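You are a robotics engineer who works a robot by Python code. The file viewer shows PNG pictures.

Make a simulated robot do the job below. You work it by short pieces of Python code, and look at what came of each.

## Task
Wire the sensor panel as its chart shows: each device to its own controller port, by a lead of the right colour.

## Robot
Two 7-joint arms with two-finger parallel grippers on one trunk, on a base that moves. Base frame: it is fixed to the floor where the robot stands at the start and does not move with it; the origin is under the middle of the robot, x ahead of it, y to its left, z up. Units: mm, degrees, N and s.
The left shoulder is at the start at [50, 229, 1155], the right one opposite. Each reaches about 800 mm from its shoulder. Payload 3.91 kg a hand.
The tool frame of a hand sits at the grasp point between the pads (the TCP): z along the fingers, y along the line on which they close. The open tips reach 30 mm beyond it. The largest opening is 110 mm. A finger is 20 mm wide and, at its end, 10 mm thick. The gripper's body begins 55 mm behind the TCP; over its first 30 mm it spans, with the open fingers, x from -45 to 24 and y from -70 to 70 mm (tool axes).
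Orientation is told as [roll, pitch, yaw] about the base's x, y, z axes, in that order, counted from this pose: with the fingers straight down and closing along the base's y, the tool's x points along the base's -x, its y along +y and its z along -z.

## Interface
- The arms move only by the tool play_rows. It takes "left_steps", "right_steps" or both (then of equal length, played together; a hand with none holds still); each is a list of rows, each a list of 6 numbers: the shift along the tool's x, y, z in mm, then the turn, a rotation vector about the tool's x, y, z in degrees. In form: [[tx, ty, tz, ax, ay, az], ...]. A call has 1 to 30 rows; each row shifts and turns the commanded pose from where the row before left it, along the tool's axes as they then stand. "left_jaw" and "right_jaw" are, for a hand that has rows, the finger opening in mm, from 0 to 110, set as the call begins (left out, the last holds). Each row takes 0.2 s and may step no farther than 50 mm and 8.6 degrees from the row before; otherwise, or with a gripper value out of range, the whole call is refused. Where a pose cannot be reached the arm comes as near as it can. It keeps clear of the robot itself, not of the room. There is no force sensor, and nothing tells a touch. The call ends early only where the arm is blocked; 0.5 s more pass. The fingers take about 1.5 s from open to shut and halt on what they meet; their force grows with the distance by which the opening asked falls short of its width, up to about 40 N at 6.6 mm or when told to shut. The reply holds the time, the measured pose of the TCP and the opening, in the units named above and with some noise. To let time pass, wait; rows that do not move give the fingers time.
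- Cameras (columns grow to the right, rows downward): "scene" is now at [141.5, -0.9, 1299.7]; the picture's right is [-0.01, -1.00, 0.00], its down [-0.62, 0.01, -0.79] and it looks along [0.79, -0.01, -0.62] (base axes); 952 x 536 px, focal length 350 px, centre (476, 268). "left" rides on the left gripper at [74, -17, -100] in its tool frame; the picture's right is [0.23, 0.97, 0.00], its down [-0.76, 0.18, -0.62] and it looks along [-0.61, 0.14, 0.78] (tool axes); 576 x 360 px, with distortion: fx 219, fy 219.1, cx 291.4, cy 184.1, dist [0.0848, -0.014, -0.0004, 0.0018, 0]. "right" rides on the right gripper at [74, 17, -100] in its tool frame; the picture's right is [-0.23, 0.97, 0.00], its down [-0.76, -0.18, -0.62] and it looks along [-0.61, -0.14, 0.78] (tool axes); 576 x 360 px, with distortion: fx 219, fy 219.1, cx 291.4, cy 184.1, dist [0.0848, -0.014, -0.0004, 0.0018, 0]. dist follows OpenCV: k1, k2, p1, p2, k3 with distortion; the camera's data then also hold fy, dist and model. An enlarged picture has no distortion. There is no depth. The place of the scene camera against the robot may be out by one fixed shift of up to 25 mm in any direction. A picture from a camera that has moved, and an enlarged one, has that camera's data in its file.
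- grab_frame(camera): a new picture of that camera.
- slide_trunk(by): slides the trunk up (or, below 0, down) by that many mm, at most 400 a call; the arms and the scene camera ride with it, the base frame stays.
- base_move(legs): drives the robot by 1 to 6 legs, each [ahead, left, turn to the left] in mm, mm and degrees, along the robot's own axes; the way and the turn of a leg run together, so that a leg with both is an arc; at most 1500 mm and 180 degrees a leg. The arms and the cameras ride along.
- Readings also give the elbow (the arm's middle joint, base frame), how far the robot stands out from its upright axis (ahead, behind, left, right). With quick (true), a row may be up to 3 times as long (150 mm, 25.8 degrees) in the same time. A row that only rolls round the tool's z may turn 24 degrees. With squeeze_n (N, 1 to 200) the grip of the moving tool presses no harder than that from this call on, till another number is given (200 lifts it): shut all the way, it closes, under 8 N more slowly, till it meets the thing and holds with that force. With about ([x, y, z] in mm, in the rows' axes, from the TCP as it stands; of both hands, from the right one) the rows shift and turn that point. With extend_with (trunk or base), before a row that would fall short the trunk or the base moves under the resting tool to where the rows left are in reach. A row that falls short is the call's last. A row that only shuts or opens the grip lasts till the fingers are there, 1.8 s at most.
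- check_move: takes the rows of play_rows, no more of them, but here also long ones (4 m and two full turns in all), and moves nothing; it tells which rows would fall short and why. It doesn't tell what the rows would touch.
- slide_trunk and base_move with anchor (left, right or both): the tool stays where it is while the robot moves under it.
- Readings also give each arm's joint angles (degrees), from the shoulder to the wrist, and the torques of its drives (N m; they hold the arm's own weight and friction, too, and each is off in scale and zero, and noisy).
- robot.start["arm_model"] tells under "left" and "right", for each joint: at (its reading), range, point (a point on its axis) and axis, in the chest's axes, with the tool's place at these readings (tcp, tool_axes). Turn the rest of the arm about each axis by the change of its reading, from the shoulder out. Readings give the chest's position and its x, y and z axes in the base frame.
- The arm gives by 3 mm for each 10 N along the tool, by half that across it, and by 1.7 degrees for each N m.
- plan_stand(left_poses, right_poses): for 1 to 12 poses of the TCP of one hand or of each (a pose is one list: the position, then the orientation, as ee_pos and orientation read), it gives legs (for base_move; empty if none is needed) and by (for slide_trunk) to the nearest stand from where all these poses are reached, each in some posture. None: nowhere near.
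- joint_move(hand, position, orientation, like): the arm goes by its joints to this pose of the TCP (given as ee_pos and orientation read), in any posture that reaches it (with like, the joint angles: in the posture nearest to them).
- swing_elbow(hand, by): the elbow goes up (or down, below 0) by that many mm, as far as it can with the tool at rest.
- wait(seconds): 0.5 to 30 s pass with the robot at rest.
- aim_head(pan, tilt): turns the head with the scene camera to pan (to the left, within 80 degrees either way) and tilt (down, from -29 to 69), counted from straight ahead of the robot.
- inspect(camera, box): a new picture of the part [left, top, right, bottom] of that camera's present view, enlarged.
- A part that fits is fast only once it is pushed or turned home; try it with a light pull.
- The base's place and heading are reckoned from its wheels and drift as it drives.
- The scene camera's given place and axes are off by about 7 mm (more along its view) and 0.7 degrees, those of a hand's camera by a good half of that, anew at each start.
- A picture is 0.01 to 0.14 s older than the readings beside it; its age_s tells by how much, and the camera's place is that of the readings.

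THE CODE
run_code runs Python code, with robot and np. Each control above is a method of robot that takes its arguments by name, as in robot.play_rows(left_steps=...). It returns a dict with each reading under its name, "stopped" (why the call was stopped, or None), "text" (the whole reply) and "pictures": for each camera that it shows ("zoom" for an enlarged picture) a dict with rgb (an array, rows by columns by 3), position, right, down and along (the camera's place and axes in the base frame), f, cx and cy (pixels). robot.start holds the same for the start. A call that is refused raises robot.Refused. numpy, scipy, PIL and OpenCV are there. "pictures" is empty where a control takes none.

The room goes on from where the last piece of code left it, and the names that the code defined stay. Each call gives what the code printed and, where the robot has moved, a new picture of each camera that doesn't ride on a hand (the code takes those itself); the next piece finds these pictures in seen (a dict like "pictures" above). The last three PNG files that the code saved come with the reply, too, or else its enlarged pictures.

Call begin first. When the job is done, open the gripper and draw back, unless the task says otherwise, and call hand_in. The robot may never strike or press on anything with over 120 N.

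Request:
begin()

```text
The code runs in /workdir/runs/start0.
time_s: 0.0
left_ee_pos: [421.1, 236.1, 1323.7]
left_orientation: [-0.3, 0.1, 0.0]
left_width: 109.8
left_joint angles: [146.9, 34.2, -112.6, 72.2, 130.9, -115.2, 37.9]
left_joint torques: [9.56, -3.04, 2.65, -3.91, 0.05, -0.03, 0.11]
left_elbow: [201.1, 388.2, 1374.4]
right_ee_pos: [347.7, -60.6, 1240.0]
right_orientation: [0.0, 0.0, -0.1]
right_width: 110.2
right_joint angles: [116.9, 21.5, -69.7, 95.7, -59.3, 114.8, -94.3]
right_joint torques: [10.77, -0.25, 4.98, -2.6, 0.01, 0.05, -0.09]
right_elbow: [311.0, -324.0, 1296.4]
trunk travel left (down, up): [-375.0, 128.0]
robot x, y, heading: [3.7, 3.6, 0.1]
stands out: [469.0, 295.0, 460.0, 391.0]
chest position: [-0.2, -0.1, 1155.3]
chest axes: [[1.0, 0.0, 0.0], [0.0, 1.0, 0.0], [0.0, 0.0, 1.0]]
head pan, tilt: [-0.5, 38.3]
at 0 s; pictures: scene
```

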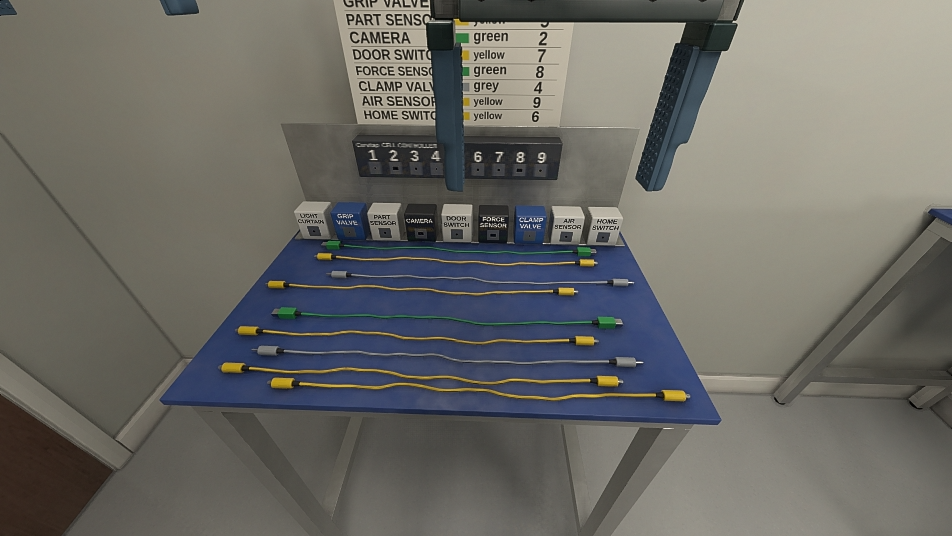

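```python
import time
print(robot.start.keys())
print(robot.start['arm_model'])
from PIL import Image
def save(p,name):
    Image.fromarray(p['rgb']).save(name)
r=robot.inspect(camera='scene',box=[280,110,660,260]); print(r['text']); save(r['pictures']['zoom'],'a.png')
print({k:v for k,v in r['pictures']['zoom'].items() if k!='rgb'})
r=robot.inspect(camera='scene',box=[200,230,460,410]); save(r['pictures']['zoom'],'b.png')
r=robot.inspect(camera='scene',box=[460,230,720,410]); save(r['pictures']['zoom'],'c.png')
```

```text
dict_keys(['stopped', 'text', 'time_s', 'left_ee_pos', 'left_orientation', 'left_width', 'left_joint angles', 'left_joint torques', 'left_elbow', 'right_ee_pos', 'right_orientation', 'right_width', 'right_joint angles', 'right_joint torques', 'right_elbow', 'trunk travel left (down, up)', 'robot x, y, heading', 'stands out', 'chest position', 'chest axes', 'head pan, tilt', 'pictures', 'arm_model'])
{'left': {'at': [146.88, 34.22, -112.57, 72.2, 130.92, -115.17, 37.94], 'range': [[-66.0, 170.0], [-23.0, 147.0], [-147.0, 147.0], [2.0, 144.0], [-164.0, 164.0], [-115.0, 115.0], [-172.0, 172.0]], 'point': [[50.0, 164.6, 0.0], [50.0, 229.0, 0.0], [92.0, 281.3, 64.4], [202.2, 388.1, 219.2], [275.6, 350.2, 271.9], [421.4, 237.0, 358.9], [421.3, 236.8, 303.9]], 'axis': [[0.0, -1.0, 0.0], [-0.8375, 0.0, 0.5464], [-0.4518, -0.5624, -0.6925], [0.6555, 0.3173, -0.6853], [-0.7143, 0.5551, -0.4262], [-0.6146, -0.7888, 0.0028], [0.0009, 0.0028, 1.0]], 'slides': [False, False, False, False, False, False, False], 'tcp': [421.2, 236.4, 168.9], 'tool_axes': [[-1.0, -0.0003, 0.0009], [-0.0003, 1.0, -0.0028], [-0.0009, -0.0028, -1.0]]}, 'right': {'at': [116.86, 21.54, -69.75, 95.65, -59.26, 114.84, -94.26], 'range': [[-66.0, 170.0], [-23.0, 147.0], [-147.0, 147.0], [2.0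, 144.0], [-164.0, 164.0], [-115.0, 115.0], [-172.0, 172.0]], 'point': [[50.0, -164.6, 0.0], [50.0, -229.0, 0.0], [127.2, -263.2, 39.1], [310.3, -325.4, 139.6], [333.6, -244.1, 189.2], [347.6, -59.6, 275.1], [347.6, -59.6, 220.1]], 'axis': [[0.0, -1.0, 0.0], [0.4518, 0.0, -0.8921], [0.8298, -0.3672, 0.4202], [-0.5372, -0.322, 0.7796], [0.0685, 0.9046, 0.4208], [-0.9971, 0.0756, -0.0002], [0.0003, 0.0007, -1.0]], 'slides': [False, False, False, False, False, False, False], 'tcp': [347.7, -59.5, 85.1], 'tool_axes': [[-1.0, 0.0013, -0.0003], [0.0013, 1.0, 0.0007], [0.0003, 0.0007, -1.0]]}}
2.51 times; it has an f, cx and cy of its own
{'position': array([ 1.4150e+02, -9.0000e-01,  1.2997e+03]), 'right': array([-0.008, -1.   ,  0.   ]), 'down': array([-0.6194,  0.005 , -0.7851]), 'along': array([ 0.785 , -0.0063, -0.6194]), 'f': 876.8, 'cx': 491.0, 'cy': 475.9, 'age_s': 0.031}
at 0 s; pictures: a.png, b.png, c.png
```

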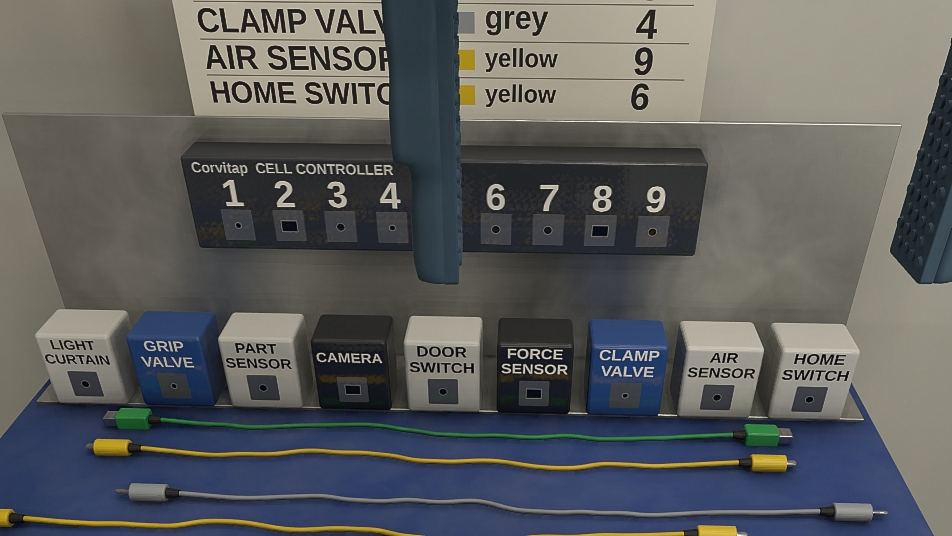

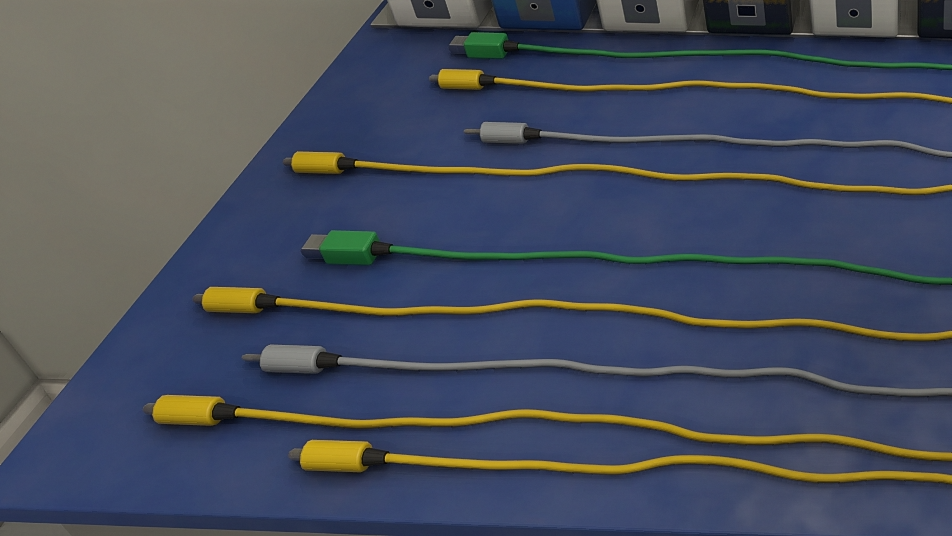

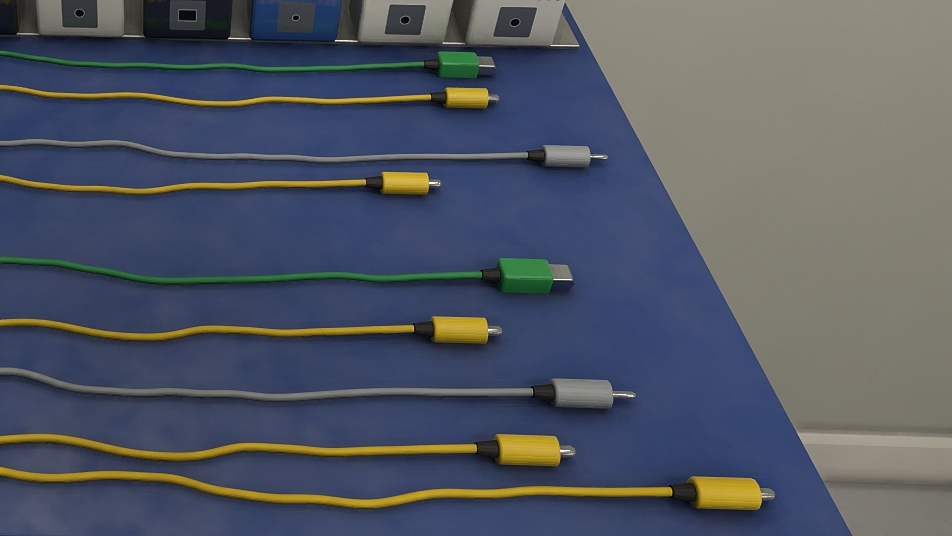

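```python
src = r'''
import numpy as np, cv2, time, pickle
from PIL import Image, ImageDraw
from scipy.spatial.transform import Rotation as Rot
R0=np.diag([-1.,1.,-1.])
def ori2R(o): return Rot.from_euler('xyz',o,degrees=True).as_matrix()@R0
def R2ori(R): return Rot.from_matrix(R@R0.T).as_euler('xyz',degrees=True)
def save(p,name):
    Image.fromarray(p['rgb'] if isinstance(p,dict) else p).save(name)
def nrm(v):
    v=np.array(v,float); return v/np.linalg.norm(v)
def camR(p):
    M=np.array([p['right'],p['down'],p['along']],float).T
    u,s,vt=np.linalg.svd(M); return u@vt
def Kof(p):
    return np.array([[p['f'],0,p['cx']],[0,p.get('fy',p['f']),p['cy']],[0,0,1.]])
def ray(p,u,v):
    if p.get('dist') is not None:
        xy=cv2.undistortPoints(np.array([[[u,v]]],float),Kof(p),np.array(p['dist'],float))[0,0]
    else:
        xy=[(u-p['cx'])/p['f'],(v-p['cy'])/p.get('fy',p['f'])]
    return np.array(p['position'],float), nrm(camR(p)@np.array([xy[0],xy[1],1]))
def proj(p,X):
    c=camR(p).T@(np.array(X,float)-p['position'])
    if p.get('dist') is not None:
        return cv2.projectPoints(c.reshape(1,1,3),np.zeros(3),np.zeros(3),Kof(p),np.array(p['dist'],float))[0][0,0]
    return np.array([p['f']*c[0]/c[2]+p['cx'],p.get('fy',p['f'])*c[1]/c[2]+p['cy']])
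def hit(p,u,v,ax,val):
    o,d=ray(p,u,v); return o+d*(val-o[ax])/d[ax]
def tri(rays):
    A=np.zeros((3,3));b=np.zeros(3)
    for o,d in rays:
        M=np.eye(3)-np.outer(d,d);A+=M;b+=M@o
    X=np.linalg.solve(A,b)
    return X,[round(float(np.linalg.norm(np.cross(X-o,d))),2) for o,d in rays]
'''
open('h.py','w').write(src); exec(src)
np.set_printoptions(precision=2,suppress=True,linewidth=160)
S0=robot.start['pictures']['scene']
r=robot.grab_frame(camera='left'); print(r['text']); save(r['pictures']['left'],'a.png')
print({k:v for k,v in r['pictures']['left'].items() if k!='rgb'})
r=robot.grab_frame(camera='right'); save(r['pictures']['right'],'b.png')
r=robot.play_rows(right_steps=[[0,-40,0,0,0,0]]*5); print(r['text'])
r=robot.aim_head(pan=0,tilt=10); print(r['text'])
```

```text
taken
{'position': array([ 346.8,  220.7, 1424.2]), 'right': array([-0.23,  0.97, -0.  ]), 'down': array([0.76, 0.18, 0.62]), 'along': array([ 0.61,  0.14, -0.78]), 'f': 219.0, 'cx': 291.4, 'cy': 184.1, 'fy': 219.1, 'dist': array([ 0.08, -0.01, -0.  ,  0.  ,  0.  ]), 'model': 'radial', 'age_s': 0.02}
time_s: 1.5
left_ee_pos: [421.2, 236.1, 1323.6]
left_orientation: [-0.3, 0.1, 0.0]
left_width: 109.8
left_joint angles: [146.9, 34.3, -112.6, 72.3, 130.9, -115.1, 38.0]
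left_joint torques: [9.83, -2.87, 2.47, -3.67, -0.06, 0.02, 0.12]
left_elbow: [202.4, 387.7, 1375.1]
right_ee_pos: [346.4, -260.9, 1241.8]
right_orientation: [0.3, 0.1, 0.0]
right_width: 110.2
right_joint angles: [143.3, 54.9, -103.3, 104.1, -51.9, 111.8, -126.8]
right_joint torques: [7.01, -4.7, 4.49, -3.41, -0.04, 0.11, -0.01]
right_elbow: [170.8, -469.2, 1307.8]
right joints allow a turn about the tool's z of: [310.0, -40.0]
trunk travel left (down, up): [-375.0, 128.0]
robot x, y, heading: [3.7, 3.6, 0.1]
stands out: [469.0, 295.0, 460.0, 539.0]
chest position: [-0.1, -0.1, 1155.8]
chest axes: [[1.0, 0.0, -0.0001], [0.0, 1.0, 0.0], [0.0001, 0.0, 1.0]]
head pan, tilt: [-0.5, 38.3]
time_s: 2.8
left_ee_pos: [421.1, 236.1, 1323.7]
left_orientation: [-0.3, 0.1, 0.0]
left_width: 109.8
left_joint angles: [146.9, 34.3, -112.6, 72.3, 130.9, -115.1, 38.0]
left_joint torques: [9.86, -2.98, 2.7, -3.63, 0.04, -0.03, 0.09]
left_elbow: [202.4, 387.7, 1375.1]
right_ee_pos: [346.9, -260.6, 1241.7]
right_orientation: [0.0, 0.0, 0.0]
right_width: 110.2
right_joint angles: [143.2, 54.7, -103.2, 104.0, -52.1, 111.8, -126.7]
right_joint torques: [7.44, -4.51, 4.49, -3.19, 0.04, 0.07, -0.07]
right_elbow: [170.8, -469.2, 1307.8]
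trunk travel left (down, up): [-375.0, 128.0]
robot x, y, heading: [3.7, 3.6, 0.1]
stands out: [469.0, 295.0, 460.0, 538.0]
chest position: [-0.2, -0.1, 1155.8]
chest axes: [[1.0, 0.0, 0.0], [0.0, 1.0, 0.0], [0.0, 0.0, 1.0]]
head pan, tilt: [-0.1, 10.0]
at 3 s; pictures: scene, a.png, b.png
```

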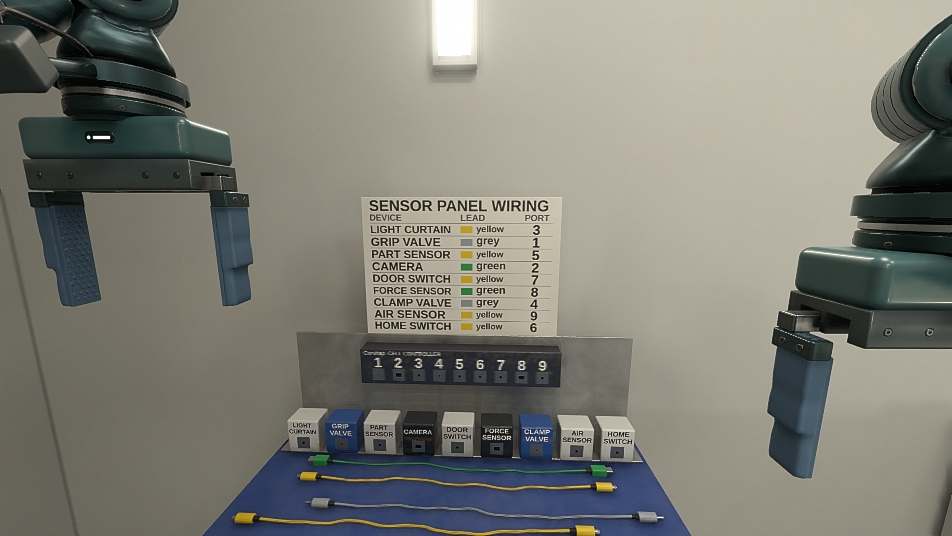

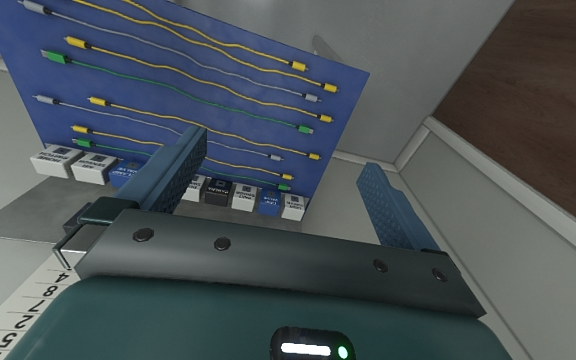

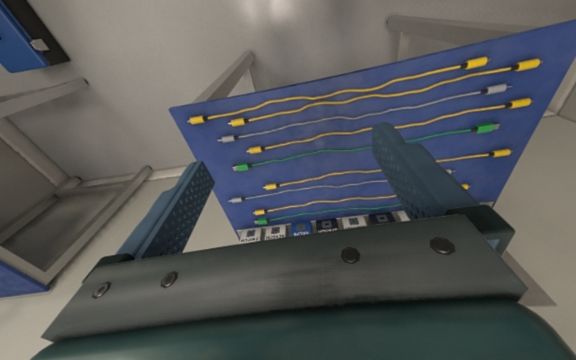

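```python
r=robot.inspect(camera='scene',box=[330,190,600,342]); save(r['pictures']['zoom'],'a.png')
r=robot.inspect(camera='scene',box=[350,330,570,400]); save(r['pictures']['zoom'],'b.png')
r=robot.inspect(camera='scene',box=[280,390,645,480]); save(r['pictures']['zoom'],'c.png')
print({k:v for k,v in seen['scene'].items() if k!='rgb'})
```

```text
{'position': array([ 154.9,   -0.1, 1360.1]), 'right': array([-0., -1.,  0.]), 'down': array([-0.17,  0.  , -0.98]), 'along': array([ 0.98, -0.  , -0.17]), 'f': 350.0, 'cx': 476.0, 'cy': 268.0, 'age_s': 0.04}
at 3 s; pictures: a.png, b.png, c.png
```

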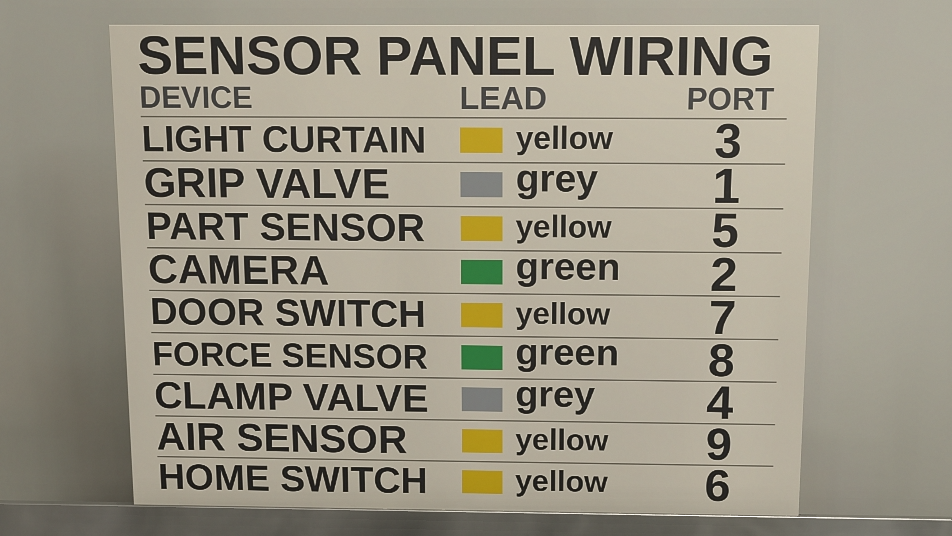

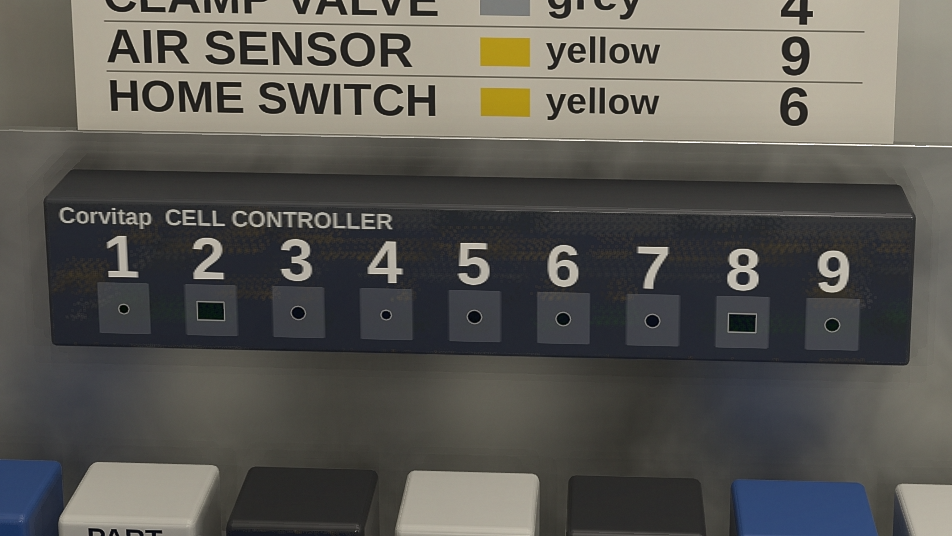

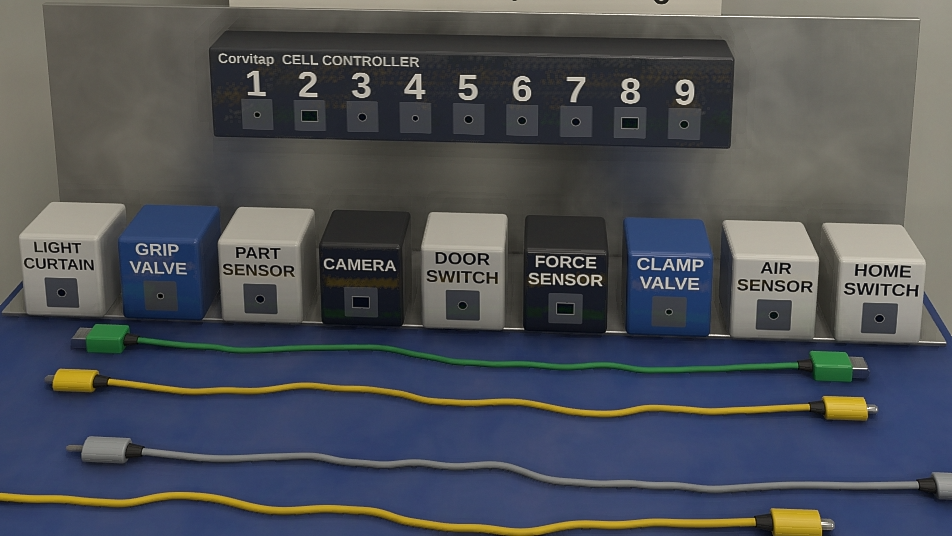

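```python
S1=seen['scene']
PL=robot.grab_frame(camera='left')['pictures']['left']
print(tri([ray(S0,161,401),ray(PL,369,73)]))
print(tri([ray(S0,233,368),ray(PL,330,88)]))
print(tri([ray(S0,333,245),ray(PL,284,187)]))
print(tri([ray(S0,314,231),ray(PL,294,199),ray(S1,303.5,443)]))
print(tri([ray(S0,375,168),ray(S1,378.5,374.5)]))
print(tri([ray(S0,540,171),ray(S1,542.5,378)]))
r=robot.aim_head(pan=0,tilt=35)
for k in ['left','right']:
    print(robot.plan_stand(**{k+'_poses':[[500,100 if k=='left' else -100,900,0,0,0]]}))
```

```text
(array([419.66, 428.68, 852.77]), [9.45, 9.45])
(array([466.72, 349.8 , 863.17]), [9.76, 9.76])
(array([792.53, 305.96, 860.91]), [8.88, 8.88])
(array([806.84, 347.87, 886.34]), [6.16, 15.47, 9.41])
(array([ 830.42,  200.32, 1017.41]), [0.56, 0.56])
(array([ 825.29, -137.57, 1012.05]), [0.28, 0.28])
{'stopped': None, 'text': 'legs: []\nby: 0.0', 'legs': [], 'by': 0.0, 'pictures': {}}
{'stopped': None, 'text': 'legs: []\nby: 0.0', 'legs': [], 'by': 0.0, 'pictures': {}}
at 4 s; pictures: scene
```

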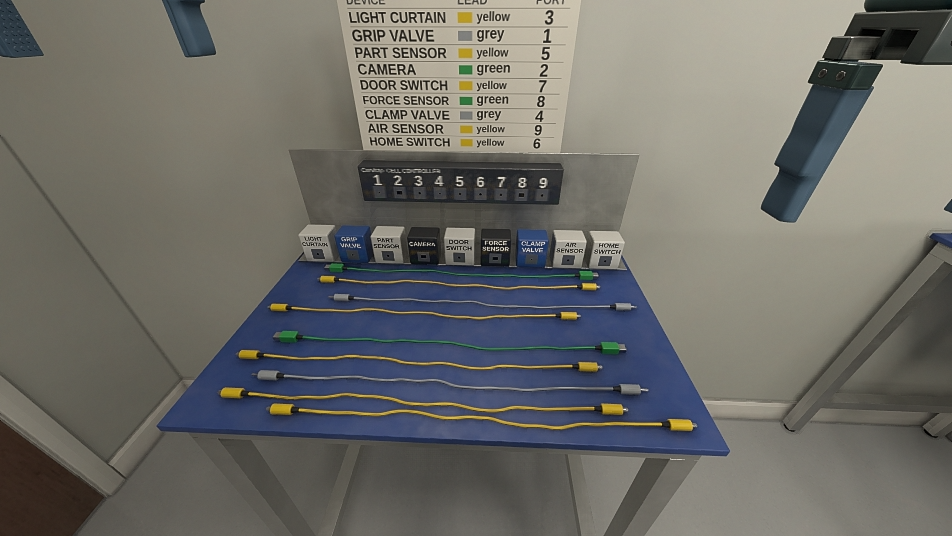

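```python
S2=seen['scene']
r=robot.aim_head(pan=0,tilt=68)
print(r['text'])
```

```text
time_s: 5.5
left_ee_pos: [421.1, 236.1, 1323.7]
left_orientation: [-0.3, 0.1, 0.0]
left_width: 109.8
left_joint angles: [146.9, 34.3, -112.6, 72.3, 130.9, -115.1, 38.0]
left_joint torques: [9.65, -2.59, 2.7, -3.33, 0.06, 0.06, 0.14]
left_elbow: [202.4, 387.7, 1375.1]
right_ee_pos: [346.9, -260.6, 1241.7]
right_orientation: [0.0, 0.0, 0.0]
right_width: 110.2
right_joint angles: [143.2, 54.7, -103.2, 104.0, -52.1, 111.8, -126.7]
right_joint torques: [7.71, -4.46, 4.59, -3.24, 0.07, 0.04, -0.07]
right_elbow: [170.8, -469.2, 1307.8]
trunk travel left (down, up): [-375.0, 128.0]
robot x, y, heading: [3.7, 3.6, 0.1]
stands out: [469.0, 295.0, 460.0, 538.0]
chest position: [-0.2, -0.1, 1155.8]
chest axes: [[1.0, 0.0, 0.0], [0.0, 1.0, 0.0], [0.0, 0.0, 1.0]]
head pan, tilt: [-0.1, 68.1]
at 6 s; pictures: scene
```

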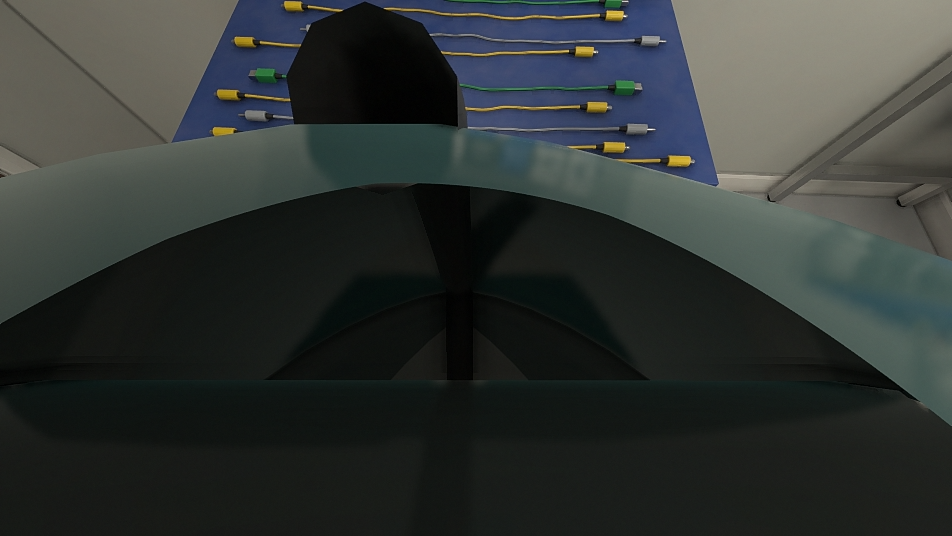

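```python
src2 = r'''
ST={'r':None}
def upd(r):
    if 'left_ee_pos' in r: ST['r']=r
    return r
def pose(h,r=None):
    r=r or ST['r']
    return np.array(r[h+'_ee_pos'],float), ori2R(r[h+'_orientation'])
CMD={}
def sync(h):
    CMD[h]=pose(h)
def RT(tilt,yaw,roll=0):
    # fingers lean by tilt toward the tool's -x side; roll about the horizontal forward axis; yaw about z
    return Rot.from_euler('z',yaw,degrees=True).as_matrix()@Rot.from_euler('x',roll,degrees=True).as_matrix()@Rot.from_euler('y',-tilt,degrees=True).as_matrix()@R0
def nsteps(a,b,step,ang):
    d=np.linalg.norm(b[0]-a[0]); an=np.degrees(Rot.from_matrix(a[1].T@b[1]).magnitude())
    return max(1,int(np.ceil(d/step-1e-9)),int(np.ceil(an/ang-1e-9)))
def interp(a,b,n):
    rv=Rot.from_matrix(a[1].T@b[1]).as_rotvec()
    return [(a[0]+(b[0]-a[0])*i/n, a[1]@Rot.from_rotvec(rv*i/n).as_matrix()) for i in range(1,n+1)]
def torows(a,ps):
    rows=[]
    for b in ps:
        rows.append([float(x) for x in list(a[1].T@(b[0]-a[0]))+list(Rot.from_matrix(a[1].T@b[1]).as_rotvec(degrees=True))]); a=b
    return rows
def brief(r):
    s='t=%.1f '%r['time_s']
    for h in ['left','right']:
        s+='%s %s %s w%.1f | '%(h[0].upper(),np.round(r[h+'_ee_pos'],1).tolist(),np.round(r[h+'_orientation'],1).tolist(),r[h+'_width'])
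    if r.get('stopped'): s+=' STOPPED: '+str(r['stopped'])
    return s
def go(left=None,right=None,step=30,ang=7,lj=None,rj=None,v=True,hold=0,**kw):
    T={}
    for h,t in (('left',left),('right',right)):
        if t is not None:
            T[h]=(np.array(t[0],float), CMD[h][1] if t[1] is None else t[1])
    if lj is not None and 'left' not in T: T['left']=CMD['left']
    if rj is not None and 'right' not in T: T['right']=CMD['right']
    n=max(nsteps(CMD[h],T[h],step,ang) for h in T)
    P={h:interp(CMD[h],T[h],n)+[T[h]]*hold for h in T}
    n+=hold
    for i in range(0,n,30):
        a=dict(kw)
        for h in T: a[h+'_steps']=torows(CMD[h],P[h][i:i+30])
        if i==0:
            if lj is not None: a['left_jaw']=lj
            if rj is not None: a['right_jaw']=rj
        r=upd(robot.play_rows(**a))
        if r['stopped']:
            print(r['text'][:1500]); 
            for h in T: sync(h)
            raise RuntimeError('stopped: '+str(r['stopped']))
        for h in T: CMD[h]=P[h][min(i+30,n)-1]
    if v: print(brief(r))
    return r
def err(h):
    p,R=pose(h); return p-CMD[h][0], Rot.from_matrix(R@CMD[h][1].T).as_rotvec(degrees=True)
def chk(h,p,R):
    rows=torows(CMD[h],[(np.array(p,float),R)])
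    return robot.check_move(**{h+'_steps':rows})['text']
def grab(c): return robot.grab_frame(camera=c)['pictures'][c]
def zoom(c,box): return robot.inspect(camera=c,box=[int(round(x)) for x in box])['pictures']['zoom']
AM=robot.start['arm_model']
def fk(h,q):
    m=AM[h]; R=np.eye(3); t=np.zeros(3); pts=[]
    for i in range(7):
        p=np.array(m['point'][i]); pts.append(R@p+t)
        Ri=Rot.from_rotvec(nrm(m['axis'][i])*np.radians(q[i]-m['at'][i])).as_matrix()
        t=R@(p-Ri@p)+t; R=R@Ri
    return R@np.array(m['tcp'])+t, R@np.array(m['tool_axes']).T, pts
'''
open('h2.py','w').write(src2); exec(src2)
r=upd(robot.aim_head(pan=0,tilt=38)); sync('left'); sync('right')
print(fk('right',r['right_joint angles'])[0]+r['chest position'], r['right_ee_pos'])
print(chk('right',[400,-260,1150],RT(-40,0)))
print(chk('right',[350,-300,1100],RT(0,180)))
print(chk('left',[400,260,1100],RT(0,90)))
print(chk('left',[400,260,1100],RT(30,0)))
```

```text
[ 346.95 -260.75 1242.42] [346.9, -260.6, 1241.7]
every row is in reach
right hand would fall short: row 1 (row 1: joint 6, 7 at its end (1 is at the shoulder); short by 105.0 mm and 129.0 degrees; another posture of the arm reaches the last pose; with extend_with the robot looks for a place from which the rows are in reach)
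every row is in reach
every row is in reach
at 7 s; pictures: scene
```

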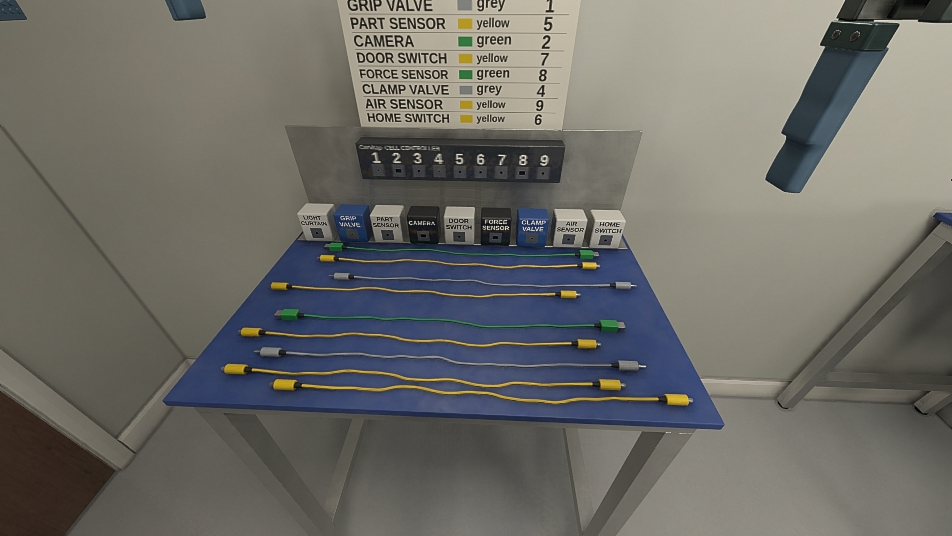

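```python
go(left=([400,260,1100],RT(0,90)),right=([400,-260,1100],RT(-30,0)))
print(ST['r']['text'])
save(grab('left'),'a.png'); save(grab('right'),'b.png')
print(err('left'),err('right'))
```

```text
t=9.9 L [398.3, 261.7, 1101.6] [0.0, -0.2, 89.8] w109.8 | R [400.6, -259.5, 1098.3] [0.2, 30.0, -0.1] w110.2 | 
time_s: 9.9
left_ee_pos: [398.3, 261.7, 1101.6]
left_orientation: [0.0, -0.2, 89.8]
left_width: 109.8
left_joint angles: [138.3, 55.0, -123.9, 111.6, 116.6, -88.4, 138.0]
left_joint torques: [8.74, -4.02, 3.79, -3.1, -0.08, -0.02, 0.17]
left_elbow: [186.8, 473.1, 1291.8]
right_ee_pos: [400.6, -259.5, 1098.3]
right_orientation: [0.2, 30.0, -0.1]
right_width: 110.2
right_joint angles: [120.4, 45.6, -114.7, 90.2, -49.1, 110.8, -136.8]
right_joint torques: [11.06, -2.87, 5.54, -1.6, 0.2, 0.28, -0.04]
right_elbow: [253.9, -436.0, 1266.4]
left joints allow a turn about the tool's z of: [310.0, -40.0]
right joints allow a turn about the tool's z of: [320.0, -40.0]
trunk travel left (down, up): [-375.0, 128.0]
robot x, y, heading: [3.7, 3.6, 0.1]
stands out: [554.0, 295.0, 545.0, 509.0]
chest position: [0.2, -0.8, 1156.9]
chest axes: [[1.0, 0.0, 0.0001], [0.0, 1.0, 0.0001], [-0.0001, -0.0001, 1.0]]
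head pan, tilt: [-0.1, 38.0]
(array([-1.7,  1.7,  1.6]), array([ 0.2, -0. , -0.2])) (array([ 0.6,  0.5, -1.7]), array([ 0.17, -0.  , -0.2 ]))
at 10 s; pictures: scene, a.png, b.png
```

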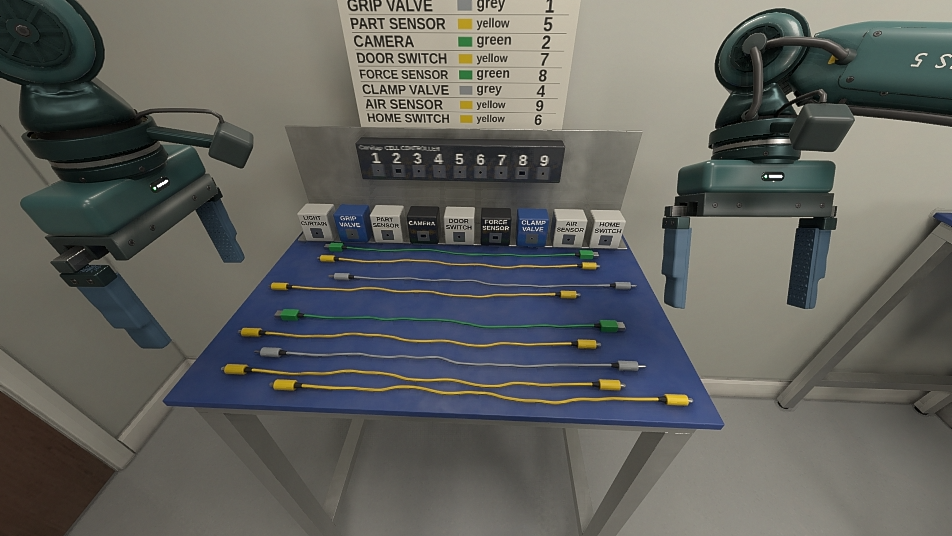

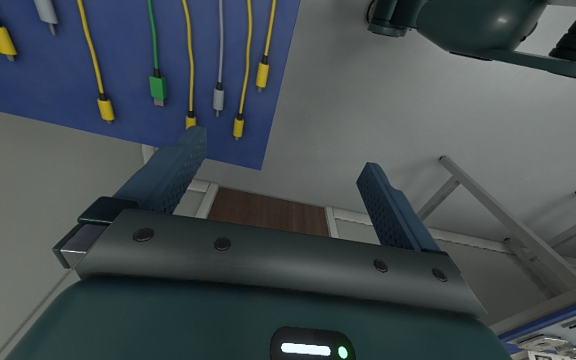

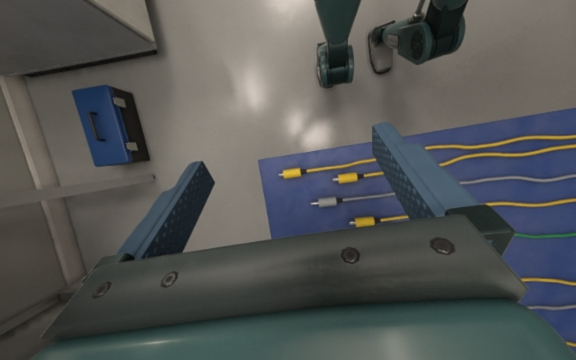

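```python
go(left=([400,260,1100],RT(20,0)),right=([400,-260,1100],RT(20,0)))
print(err('left'),err('right'))
r=upd(robot.base_move(legs=[[150,25,0]])); print(r['text']); sync('left'); sync('right')
save(grab('left'),'a.png'); save(grab('right'),'b.png')
```

```text
t=13.2 L [401.3, 261.1, 1099.6] [0.2, -20.3, -0.4] w109.8 | R [400.1, -259.4, 1098.6] [0.0, -20.2, -0.1] w110.2 | 
(array([ 1.3,  1.1, -0.4]), array([ 0.19, -0.3 , -0.33])) (array([ 0.1,  0.6, -1.4]), array([-0. , -0.2, -0.1]))
time_s: 14.8
left_ee_pos: [549.8, 286.9, 1099.8]
left_orientation: [0.2, -20.1, 0.0]
left_width: 109.8
left_joint angles: [136.1, 65.1, -116.0, 126.1, 97.4, -82.2, 57.9]
left_joint torques: [7.25, -4.05, 3.38, -3.16, -0.35, 0.19, 0.06]
left_elbow: [307.5, 526.0, 1254.1]
right_ee_pos: [553.4, -234.2, 1098.0]
right_orientation: [0.0, -20.0, 0.2]
right_width: 110.2
right_joint angles: [131.0, 65.7, -110.4, 126.2, -83.8, 84.1, -121.2]
right_joint torques: [7.59, -4.29, 5.23, -2.26, -0.18, -0.08, -0.11]
right_elbow: [316.7, -480.3, 1243.2]
trunk travel left (down, up): [-375.0, 128.0]
robot x, y, heading: [147.6, 24.0, 0.1]
stands out: [423.0, 295.0, 570.0, 570.0]
chest position: [150.9, 23.5, 1155.8]
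chest axes: [[1.0, 0.0044, -0.0004], [-0.0044, 1.0, 0.0], [0.0004, 0.0001, 1.0]]
head pan, tilt: [-0.1, 38.0]
at 15 s; pictures: scene, a.png, b.png
```

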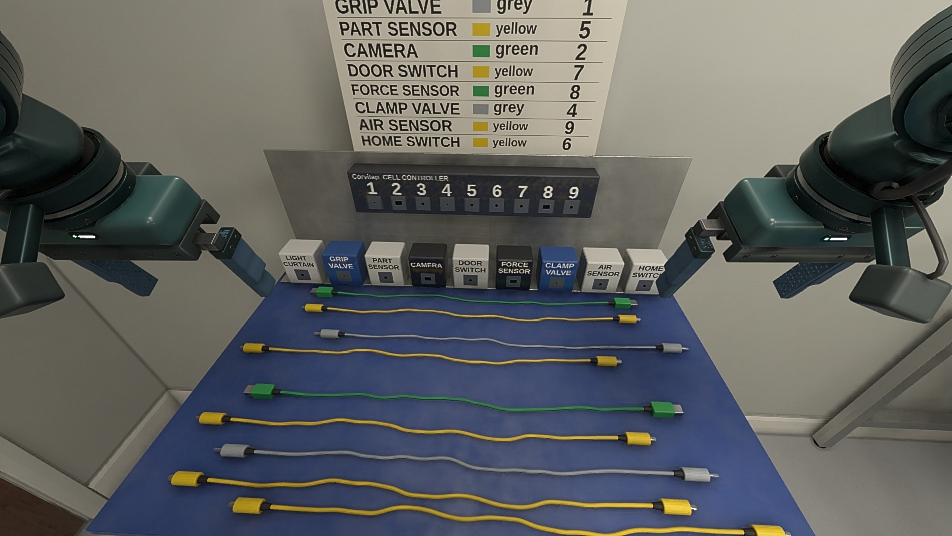

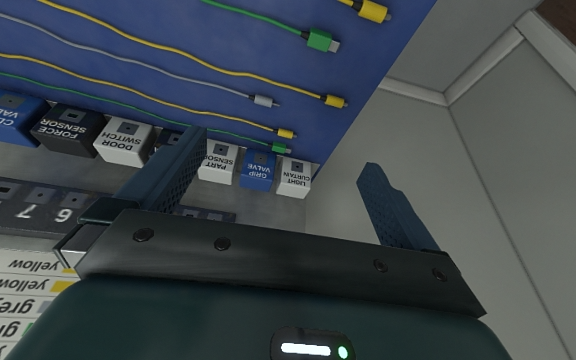

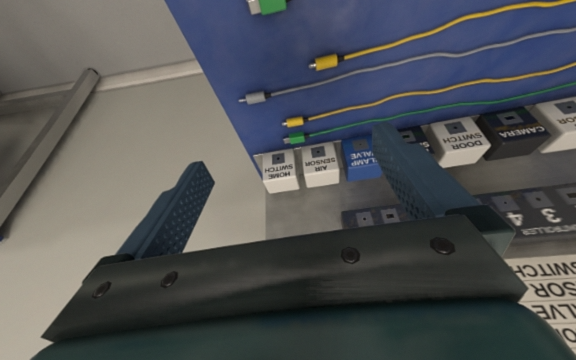

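```python
S3=seen['scene']
PL=grab('left');PR=grab('right')
print(tri([ray(S3,302.5,275),ray(PL,299,167)]))
print(tri([ray(S3,646,284),ray(PR,279,159)]))
print(tri([ray(S3,386,277),ray(PL,222,150)]))
print(tri([ray(S3,602,283),ray(PR,319,153)]))
print(chk('left',[680,200,980],RT(35,0)),chk('right',[680,-140,980],RT(35,0)))
go(left=([680,200,980],RT(35,0)),right=([680,-140,980],RT(35,0)))
print(err('left'),err('right'))
save(grab('left'),'a.png'); save(grab('right'),'b.png')
```

```text
(array([787.01, 340.5 , 906.29]), [6.39, 6.39])
(array([ 804.16, -297.73,  871.43]), [5.95, 5.95])
(array([789.35, 190.6 , 900.1 ]), [6.37, 6.37])
(array([ 803.56, -213.1 ,  875.68]), [7.09, 7.09])
every row is in reach every row is in reach
t=16.8 L [682.5, 202.2, 980.2] [0.2, -35.2, -0.1] w109.8 | R [678.6, -139.6, 982.6] [-0.2, -35.0, 0.2] w110.2 | 
(array([2.5, 2.2, 0.2]), array([ 0.16, -0.2 ,  0.02])) (array([-1.4,  0.4,  2.6]), array([-0.16, -0.  ,  0.09]))
at 17 s; pictures: scene, a.png, b.png
```

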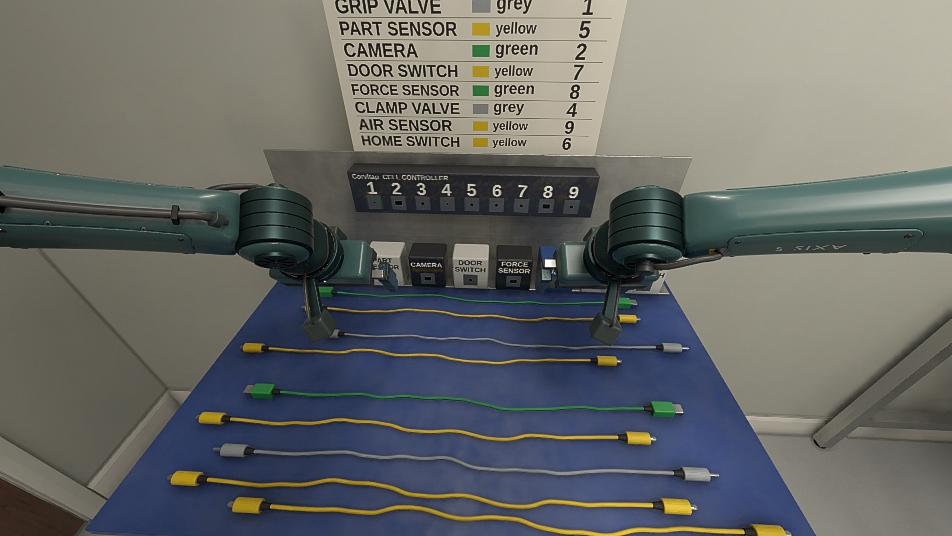

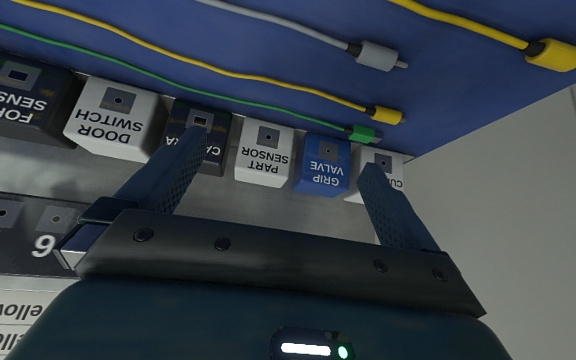

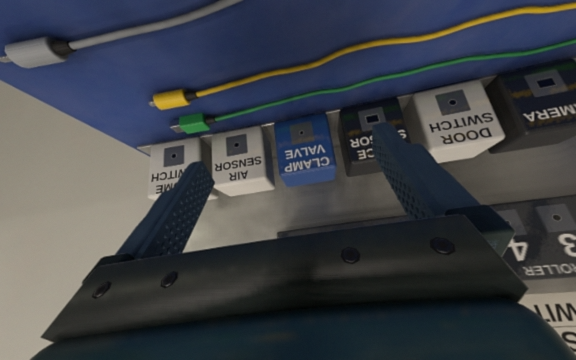

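```python
PL2=grab('left');PR2=grab('right')
print('DS',tri([ray(PL2,118,100.5),ray(PR2,453,102.5)]))
print('FS',tri([ray(PL2,17,75),ray(PR2,373,118)]))
print('CAM',tri([ray(PL2,199,120.5),ray(PR2,545,83)]))
print('PS',tri([ray(PL2,268.5,137.5),ray(PL,222,150)]))
print('AS',tri([ray(PR2,236,145.5),ray(PR,319,153)]))
for i in range(3):
    go(left=CMD['left'],right=CMD['right'],v=False); print(err('left'),err('right'),ST['r']['chest position'])
for d in ([1,0,0],[1,0,0],[0,1,0],[0,1,0],[0,0,1],[0,0,1],[-2,-2,-2],[0,0,0]):
    go(left=(CMD['left'][0]+d,None),right=(CMD['right'][0]+d,None),v=False); print(d,err('left'),err('right'),ST['r']['chest position'],ST['r']['time_s'])
z=zoom('left',[220,107,316,167]); save(z,'a.png'); print({k:v for k,v in z.items() if k!='rgb'},z['rgb'].shape)
z=zoom('right',[325,88,421,148]); save(z,'b.png')
```

```text
DS (array([801.77,  26.46, 890.17]), [1.25, 1.25])
FS (array([798.21, -54.27, 889.3 ]), [1.64, 1.64])
CAM (array([803.69, 105.48, 890.98]), [1.34, 1.34])
PS (array([816.68, 185.5 , 887.69]), [0.51, 0.51])
AS (array([ 788.58, -214.95,  893.26]), [2.97, 2.97])
(array([ 2.3,  2. , -0.3]), array([-0. , -0.1, -0.1])) (array([-1.1,  0.3,  2.6]), array([-0.16, -0.  ,  0.09])) [151.9, 24.8, 1153.3]
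(array([ 2.8,  1.1, -1.4]), array([-0. , -0.1, -0.1])) (array([-1. ,  0.3,  2.6]), array([-0.16, -0.  ,  0.09])) [152.0, 24.8, 1153.3]
(array([ 2.8,  1.1, -1.4]), array([-0. , -0.1, -0.1])) (array([-1. ,  0.3,  2.7]), array([-0.16, -0.  ,  0.09])) [152.0, 24.8, 1153.3]
[1, 0, 0] (array([3.1, 0.7, 1.4]), array([-0. , -0.1,  0. ])) (array([-0.7,  1.6,  1.7]), array([-0.16, -0.  ,  0.09])) [152.0, 24.8, 1153.3] 18.4
[1, 0, 0] (array([ 1.3,  0.8, -0.2]), array([ 0.08, -0.1 , -0.04])) (array([0.1, 0.7, 1. ]), array([-0.16, -0.  ,  0.09])) [151.2, 23.6, 1155.6] 18.9
[0, 1, 0] (array([ 1.2, -0.2, -0.4]), array([-0. , -0.1, -0.1])) (array([-0.1,  1.1,  0.1]), array([-0.16, -0.  ,  0.09])) [151.1, 23.7, 1155.4] 19.4
[0, 1, 0] (array([1.3, 1. , 0.7]), array([-0. , -0.1,  0. ])) (array([-0.1,  0.5,  0.9]), array([-0.16, -0.  ,  0.09])) [151.1, 23.8, 1155.4] 19.9
[0, 0, 1] (array([1.4, 0.1, 2.3]), array([-0. , -0.1, -0.1])) (array([-0.1,  0.4, -0.2]), array([-0.16, -0.  ,  0.09])) [151.1, 23.7, 1155.4] 20.5
[0, 0, 1] (array([ 1.2, -0.2,  1.2]), array([-0. , -0.1,  0. ])) (array([0.1, 1. , 0.8]), array([-0.16, -0.  ,  0.09])) [151.1, 23.7, 1155.4] 21.0
[-2, -2, -2] (array([ 2.3, -0.1,  1.1]), array([-0. , -0.1, -0.1])) (array([ 1.3, -0.2,  1.1]), array([-0.16, -0.  ,  0.09])) [151.1, 23.7, 1155.4] 21.7
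[0, 0, 0] (array([ 2.2, -0.2,  0.9]), array([-0. , -0.1, -0.1])) (array([-0.4,  1.3,  1.4]), array([-0.16, -0.  ,  0.09])) [151.1, 23.7, 1155.4] 22.0
{'position': array([ 563.8,  182.5, 1020.7]), 'right': array([-0.18,  0.97, -0.13]), 'down': array([0.27, 0.18, 0.95]), 'along': array([ 0.95,  0.14, -0.29]), 'f': 1323.0, 'cx': 427.9, 'cy': 460.5, 'age_s': 0.029} (358, 576, 3)
at 22 s; pictures: scene, a.png, b.png
```

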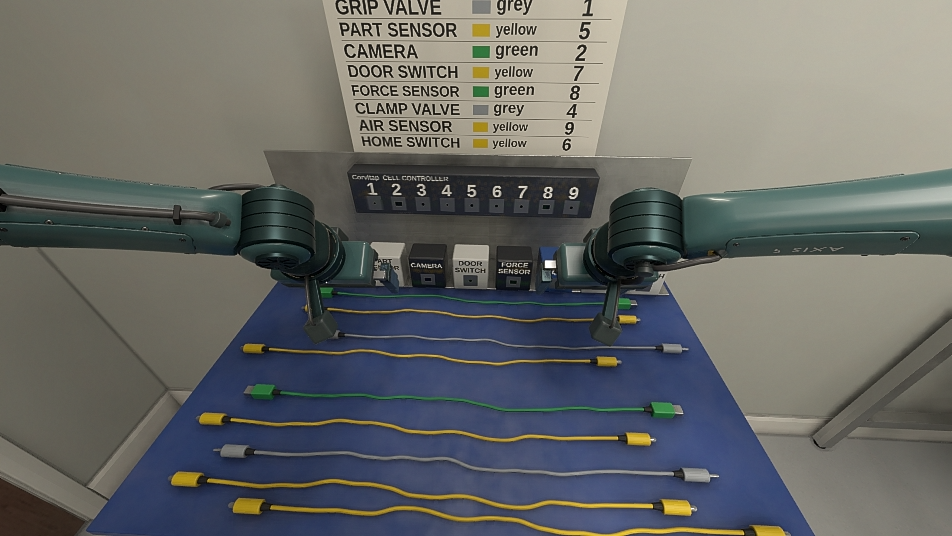

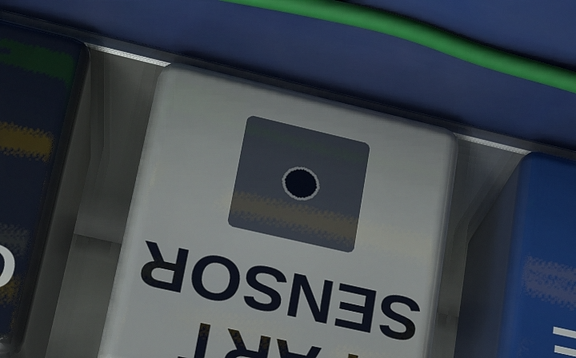

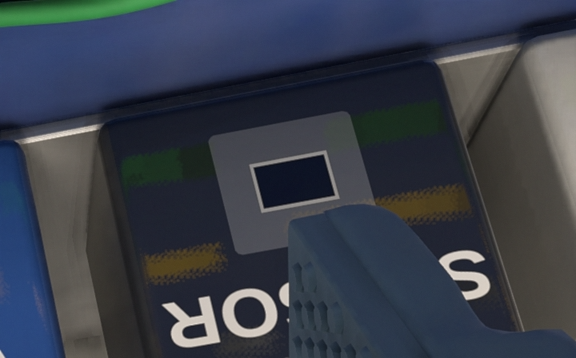

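```python
src3 = r'''
DEV=['LC','GV','PS','CAM','DS','FS','CV','AS','HS']
KIND=dict(zip(DEV,'ygyuyugyy')); KIND.update({'P%d'%(i+1):k for i,k in enumerate('guygyyyuy')})
DELTA={'left':np.zeros(6),'right':np.zeros(6),'scene':np.zeros(6)}
def fix(p,c,d=None):
    d=DELTA[c] if d is None else d
    R=camR(p); q=dict(p)
    q['position']=np.array(p['position'])+R@d[:3]
    R2=R@Rot.from_rotvec(d[3:],degrees=True).as_matrix()
    q['right'],q['down'],q['along']=R2.T; q['raw']={k:v for k,v in p.items() if k!='rgb'}; q['cam']=c
    return q
def G(c): return fix(grab(c),c)
def Z(c,box): return fix(zoom(c,box),c)
def zat(c,X,full=None,w=None):
    full=full or G(c)
    H,W=full['rgb'].shape[:2]
    w=w or W/6; h=w*H/W
    u,v=proj(full,X)
    u=np.clip(u,w/2,W-w/2); v=np.clip(v,h/2,H-h/2)
    return Z(c,[u-w/2,v-h/2,u+w/2,v+h/2])
def projN(p,X):
    c=(np.array(X,float)-p['position'])@camR(p)
    if p.get('dist') is not None:
        return cv2.projectPoints(c.reshape(-1,1,3),np.zeros(3),np.zeros(3),Kof(p),np.array(p['dist'],float))[0].reshape(c.shape[:-1]+(2,))
    return np.stack([p['f']*c[...,0]/c[...,2]+p['cx'],p.get('fy',p['f'])*c[...,1]/c[...,2]+p['cy']],-1)
PIXOFF=0.0
def rect(p,X,a,b,ha,hb,s=10):
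    # picture of the plane through X; columns along a, rows along b
    A,B=np.meshgrid(np.arange(-int(ha*s),int(ha*s)+1)/s,np.arange(-int(hb*s),int(hb*s)+1)/s)
    uv=projN(p,np.array(X)+A[...,None]*np.array(a)+B[...,None]*np.array(b)).astype(np.float32)-PIXOFF
    return cv2.remap(p['rgb'],uv[...,0],uv[...,1],cv2.INTER_LINEAR)
HOLE={'y':3.15,'g':2.2,'u':(7.4,4.4)}
def templ(k,s=10):
    if k=='u':
        a,b=HOLE[k]; A,B=np.meshgrid(np.arange(-int((a+2.2)*s),int((a+2.2)*s)+1)/s,np.arange(-int((b+2.2)*s),int((b+2.2)*s)+1)/s)
        d=np.maximum(abs(A)-a,abs(B)-b)
    else:
        a=HOLE[k]; A,B=np.meshgrid(*[np.arange(-int((a+2.2)*s),int((a+2.2)*s)+1)/s]*2); d=np.hypot(A,B)-a
    t=np.where(d<0,0.1,np.where(d<0.7,1.0,0.5)).astype(np.float32)
    return cv2.GaussianBlur(t,(0,0),2)
def findsock(p,name,half=14,X=None):
    X=SOCK[name] if X is None else X; k=KIND[name]
    im=rect(p,X,-PY,[0,0,-1],half+4,half)
    g=cv2.cvtColor(im,cv2.COLOR_RGB2GRAY).astype(np.float32); t=templ(k)
    m=cv2.matchTemplate(g,t,cv2.TM_CCOEFF_NORMED); _,sc,_,(j,i)=cv2.minMaxLoc(m)
    dj=di=0
    if 0<j<m.shape[1]-1 and 0<i<m.shape[0]-1:
        dj=.5*(m[i,j-1]-m[i,j+1])/(m[i,j-1]-2*m[i,j]+m[i,j+1]-1e-9); di=.5*(m[i-1,j]-m[i+1,j])/(m[i-1,j]-2*m[i,j]+m[i+1,j]-1e-9)
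    a=(j+dj-(m.shape[1]-1)/2)/10; b=(i+di-(m.shape[0]-1)/2)/10
    Y=np.array(X)-PY*a+np.array([0,0,-b])
    im=im.copy(); cv2.drawMarker(im,(int(round(im.shape[1]//2+a*10)),int(round(im.shape[0]//2+b*10))),(255,0,0),cv2.MARKER_CROSS,20,1)
    return Y,sc,im
def tile(ims,n=4,lab=None):
    h=max(i.shape[0] for i in ims); w=max(i.shape[1] for i in ims)
    out=np.zeros((h*((len(ims)+n-1)//n),w*min(n,len(ims)),3),np.uint8)
    for k,i in enumerate(ims):
        i=np.ascontiguousarray(i).copy()
        if lab: cv2.putText(i,str(lab[k]),(3,14),cv2.FONT_HERSHEY_SIMPLEX,0.5,(255,80,255),1)
        out[k//n*h:k//n*h+i.shape[0],k%n*w:k%n*w+i.shape[1]]=i
    return out
'''
open('h3.py','w').write(src3); exec(src3)
PY=nrm([0.034,1,0]); PX=np.cross(PY,[0,0,1])
SOCK={n:np.array([801.5,26,890])+PY*80*(4-i) for i,n in enumerate(DEV)}
print('P5 L',hit(PL2,56,218.5,0,815),hit(PL2,56,218.5,0,830), tri([ray(PL2,56,218.5),ray(PR2,556,217)]))
print(hit(PL2,3,213,0,815),hit(PR2,556,217,0,815),hit(PR2,512,222,0,815))
ims=[];lab=[]
for c,ns in (('left',['GV','PS','CAM','DS','FS']),('right',['HS','AS','CV','FS','DS','CAM'])):
    f=G(c)
    for n in ns:
        z=zat(c,SOCK[n],f); Y,sc,im=findsock(z,n); ims.append(im); lab.append('%s %s %.2f'%(c,n,sc)); print(c,n,Y,sc)
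save(tile(ims,4,lab),'a.png')
```

```text
P5 L [ 815.     10.32 1015.78] [ 830.     -0.12 1015.54] (array([ 771.49,   40.61, 1017.06]), [0.58, 0.58])
[ 815.    -27.41 1016.24] [ 815.     74.06 1016.89] [ 815.     41.62 1017.04]
left GV [809.52 262.   892.84] 0.9366627335548401
left PS [806.9  184.87 892.42] 0.9538754820823669
left CAM [804.21 105.77 891.91] 0.7844140529632568
left DS [801.55  27.56 891.47] 0.9477558732032776
left FS [798.85 -51.86 891.03] 0.8253432512283325
right HS [ 790.37 -301.4   885.97] 0.9417912364006042
right AS [ 793.17 -219.09  886.86] 0.943561851978302
right CV [ 795.95 -137.17  887.76] 0.9546931385993958
right FS [798.75 -54.82 888.66] 0.805026650428772
right DS [801.49  25.7  889.57] 0.9553452134132385
right CAM [804.21 105.76 890.48] 0.8070005178451538
at 22 s; pictures: a.png
```

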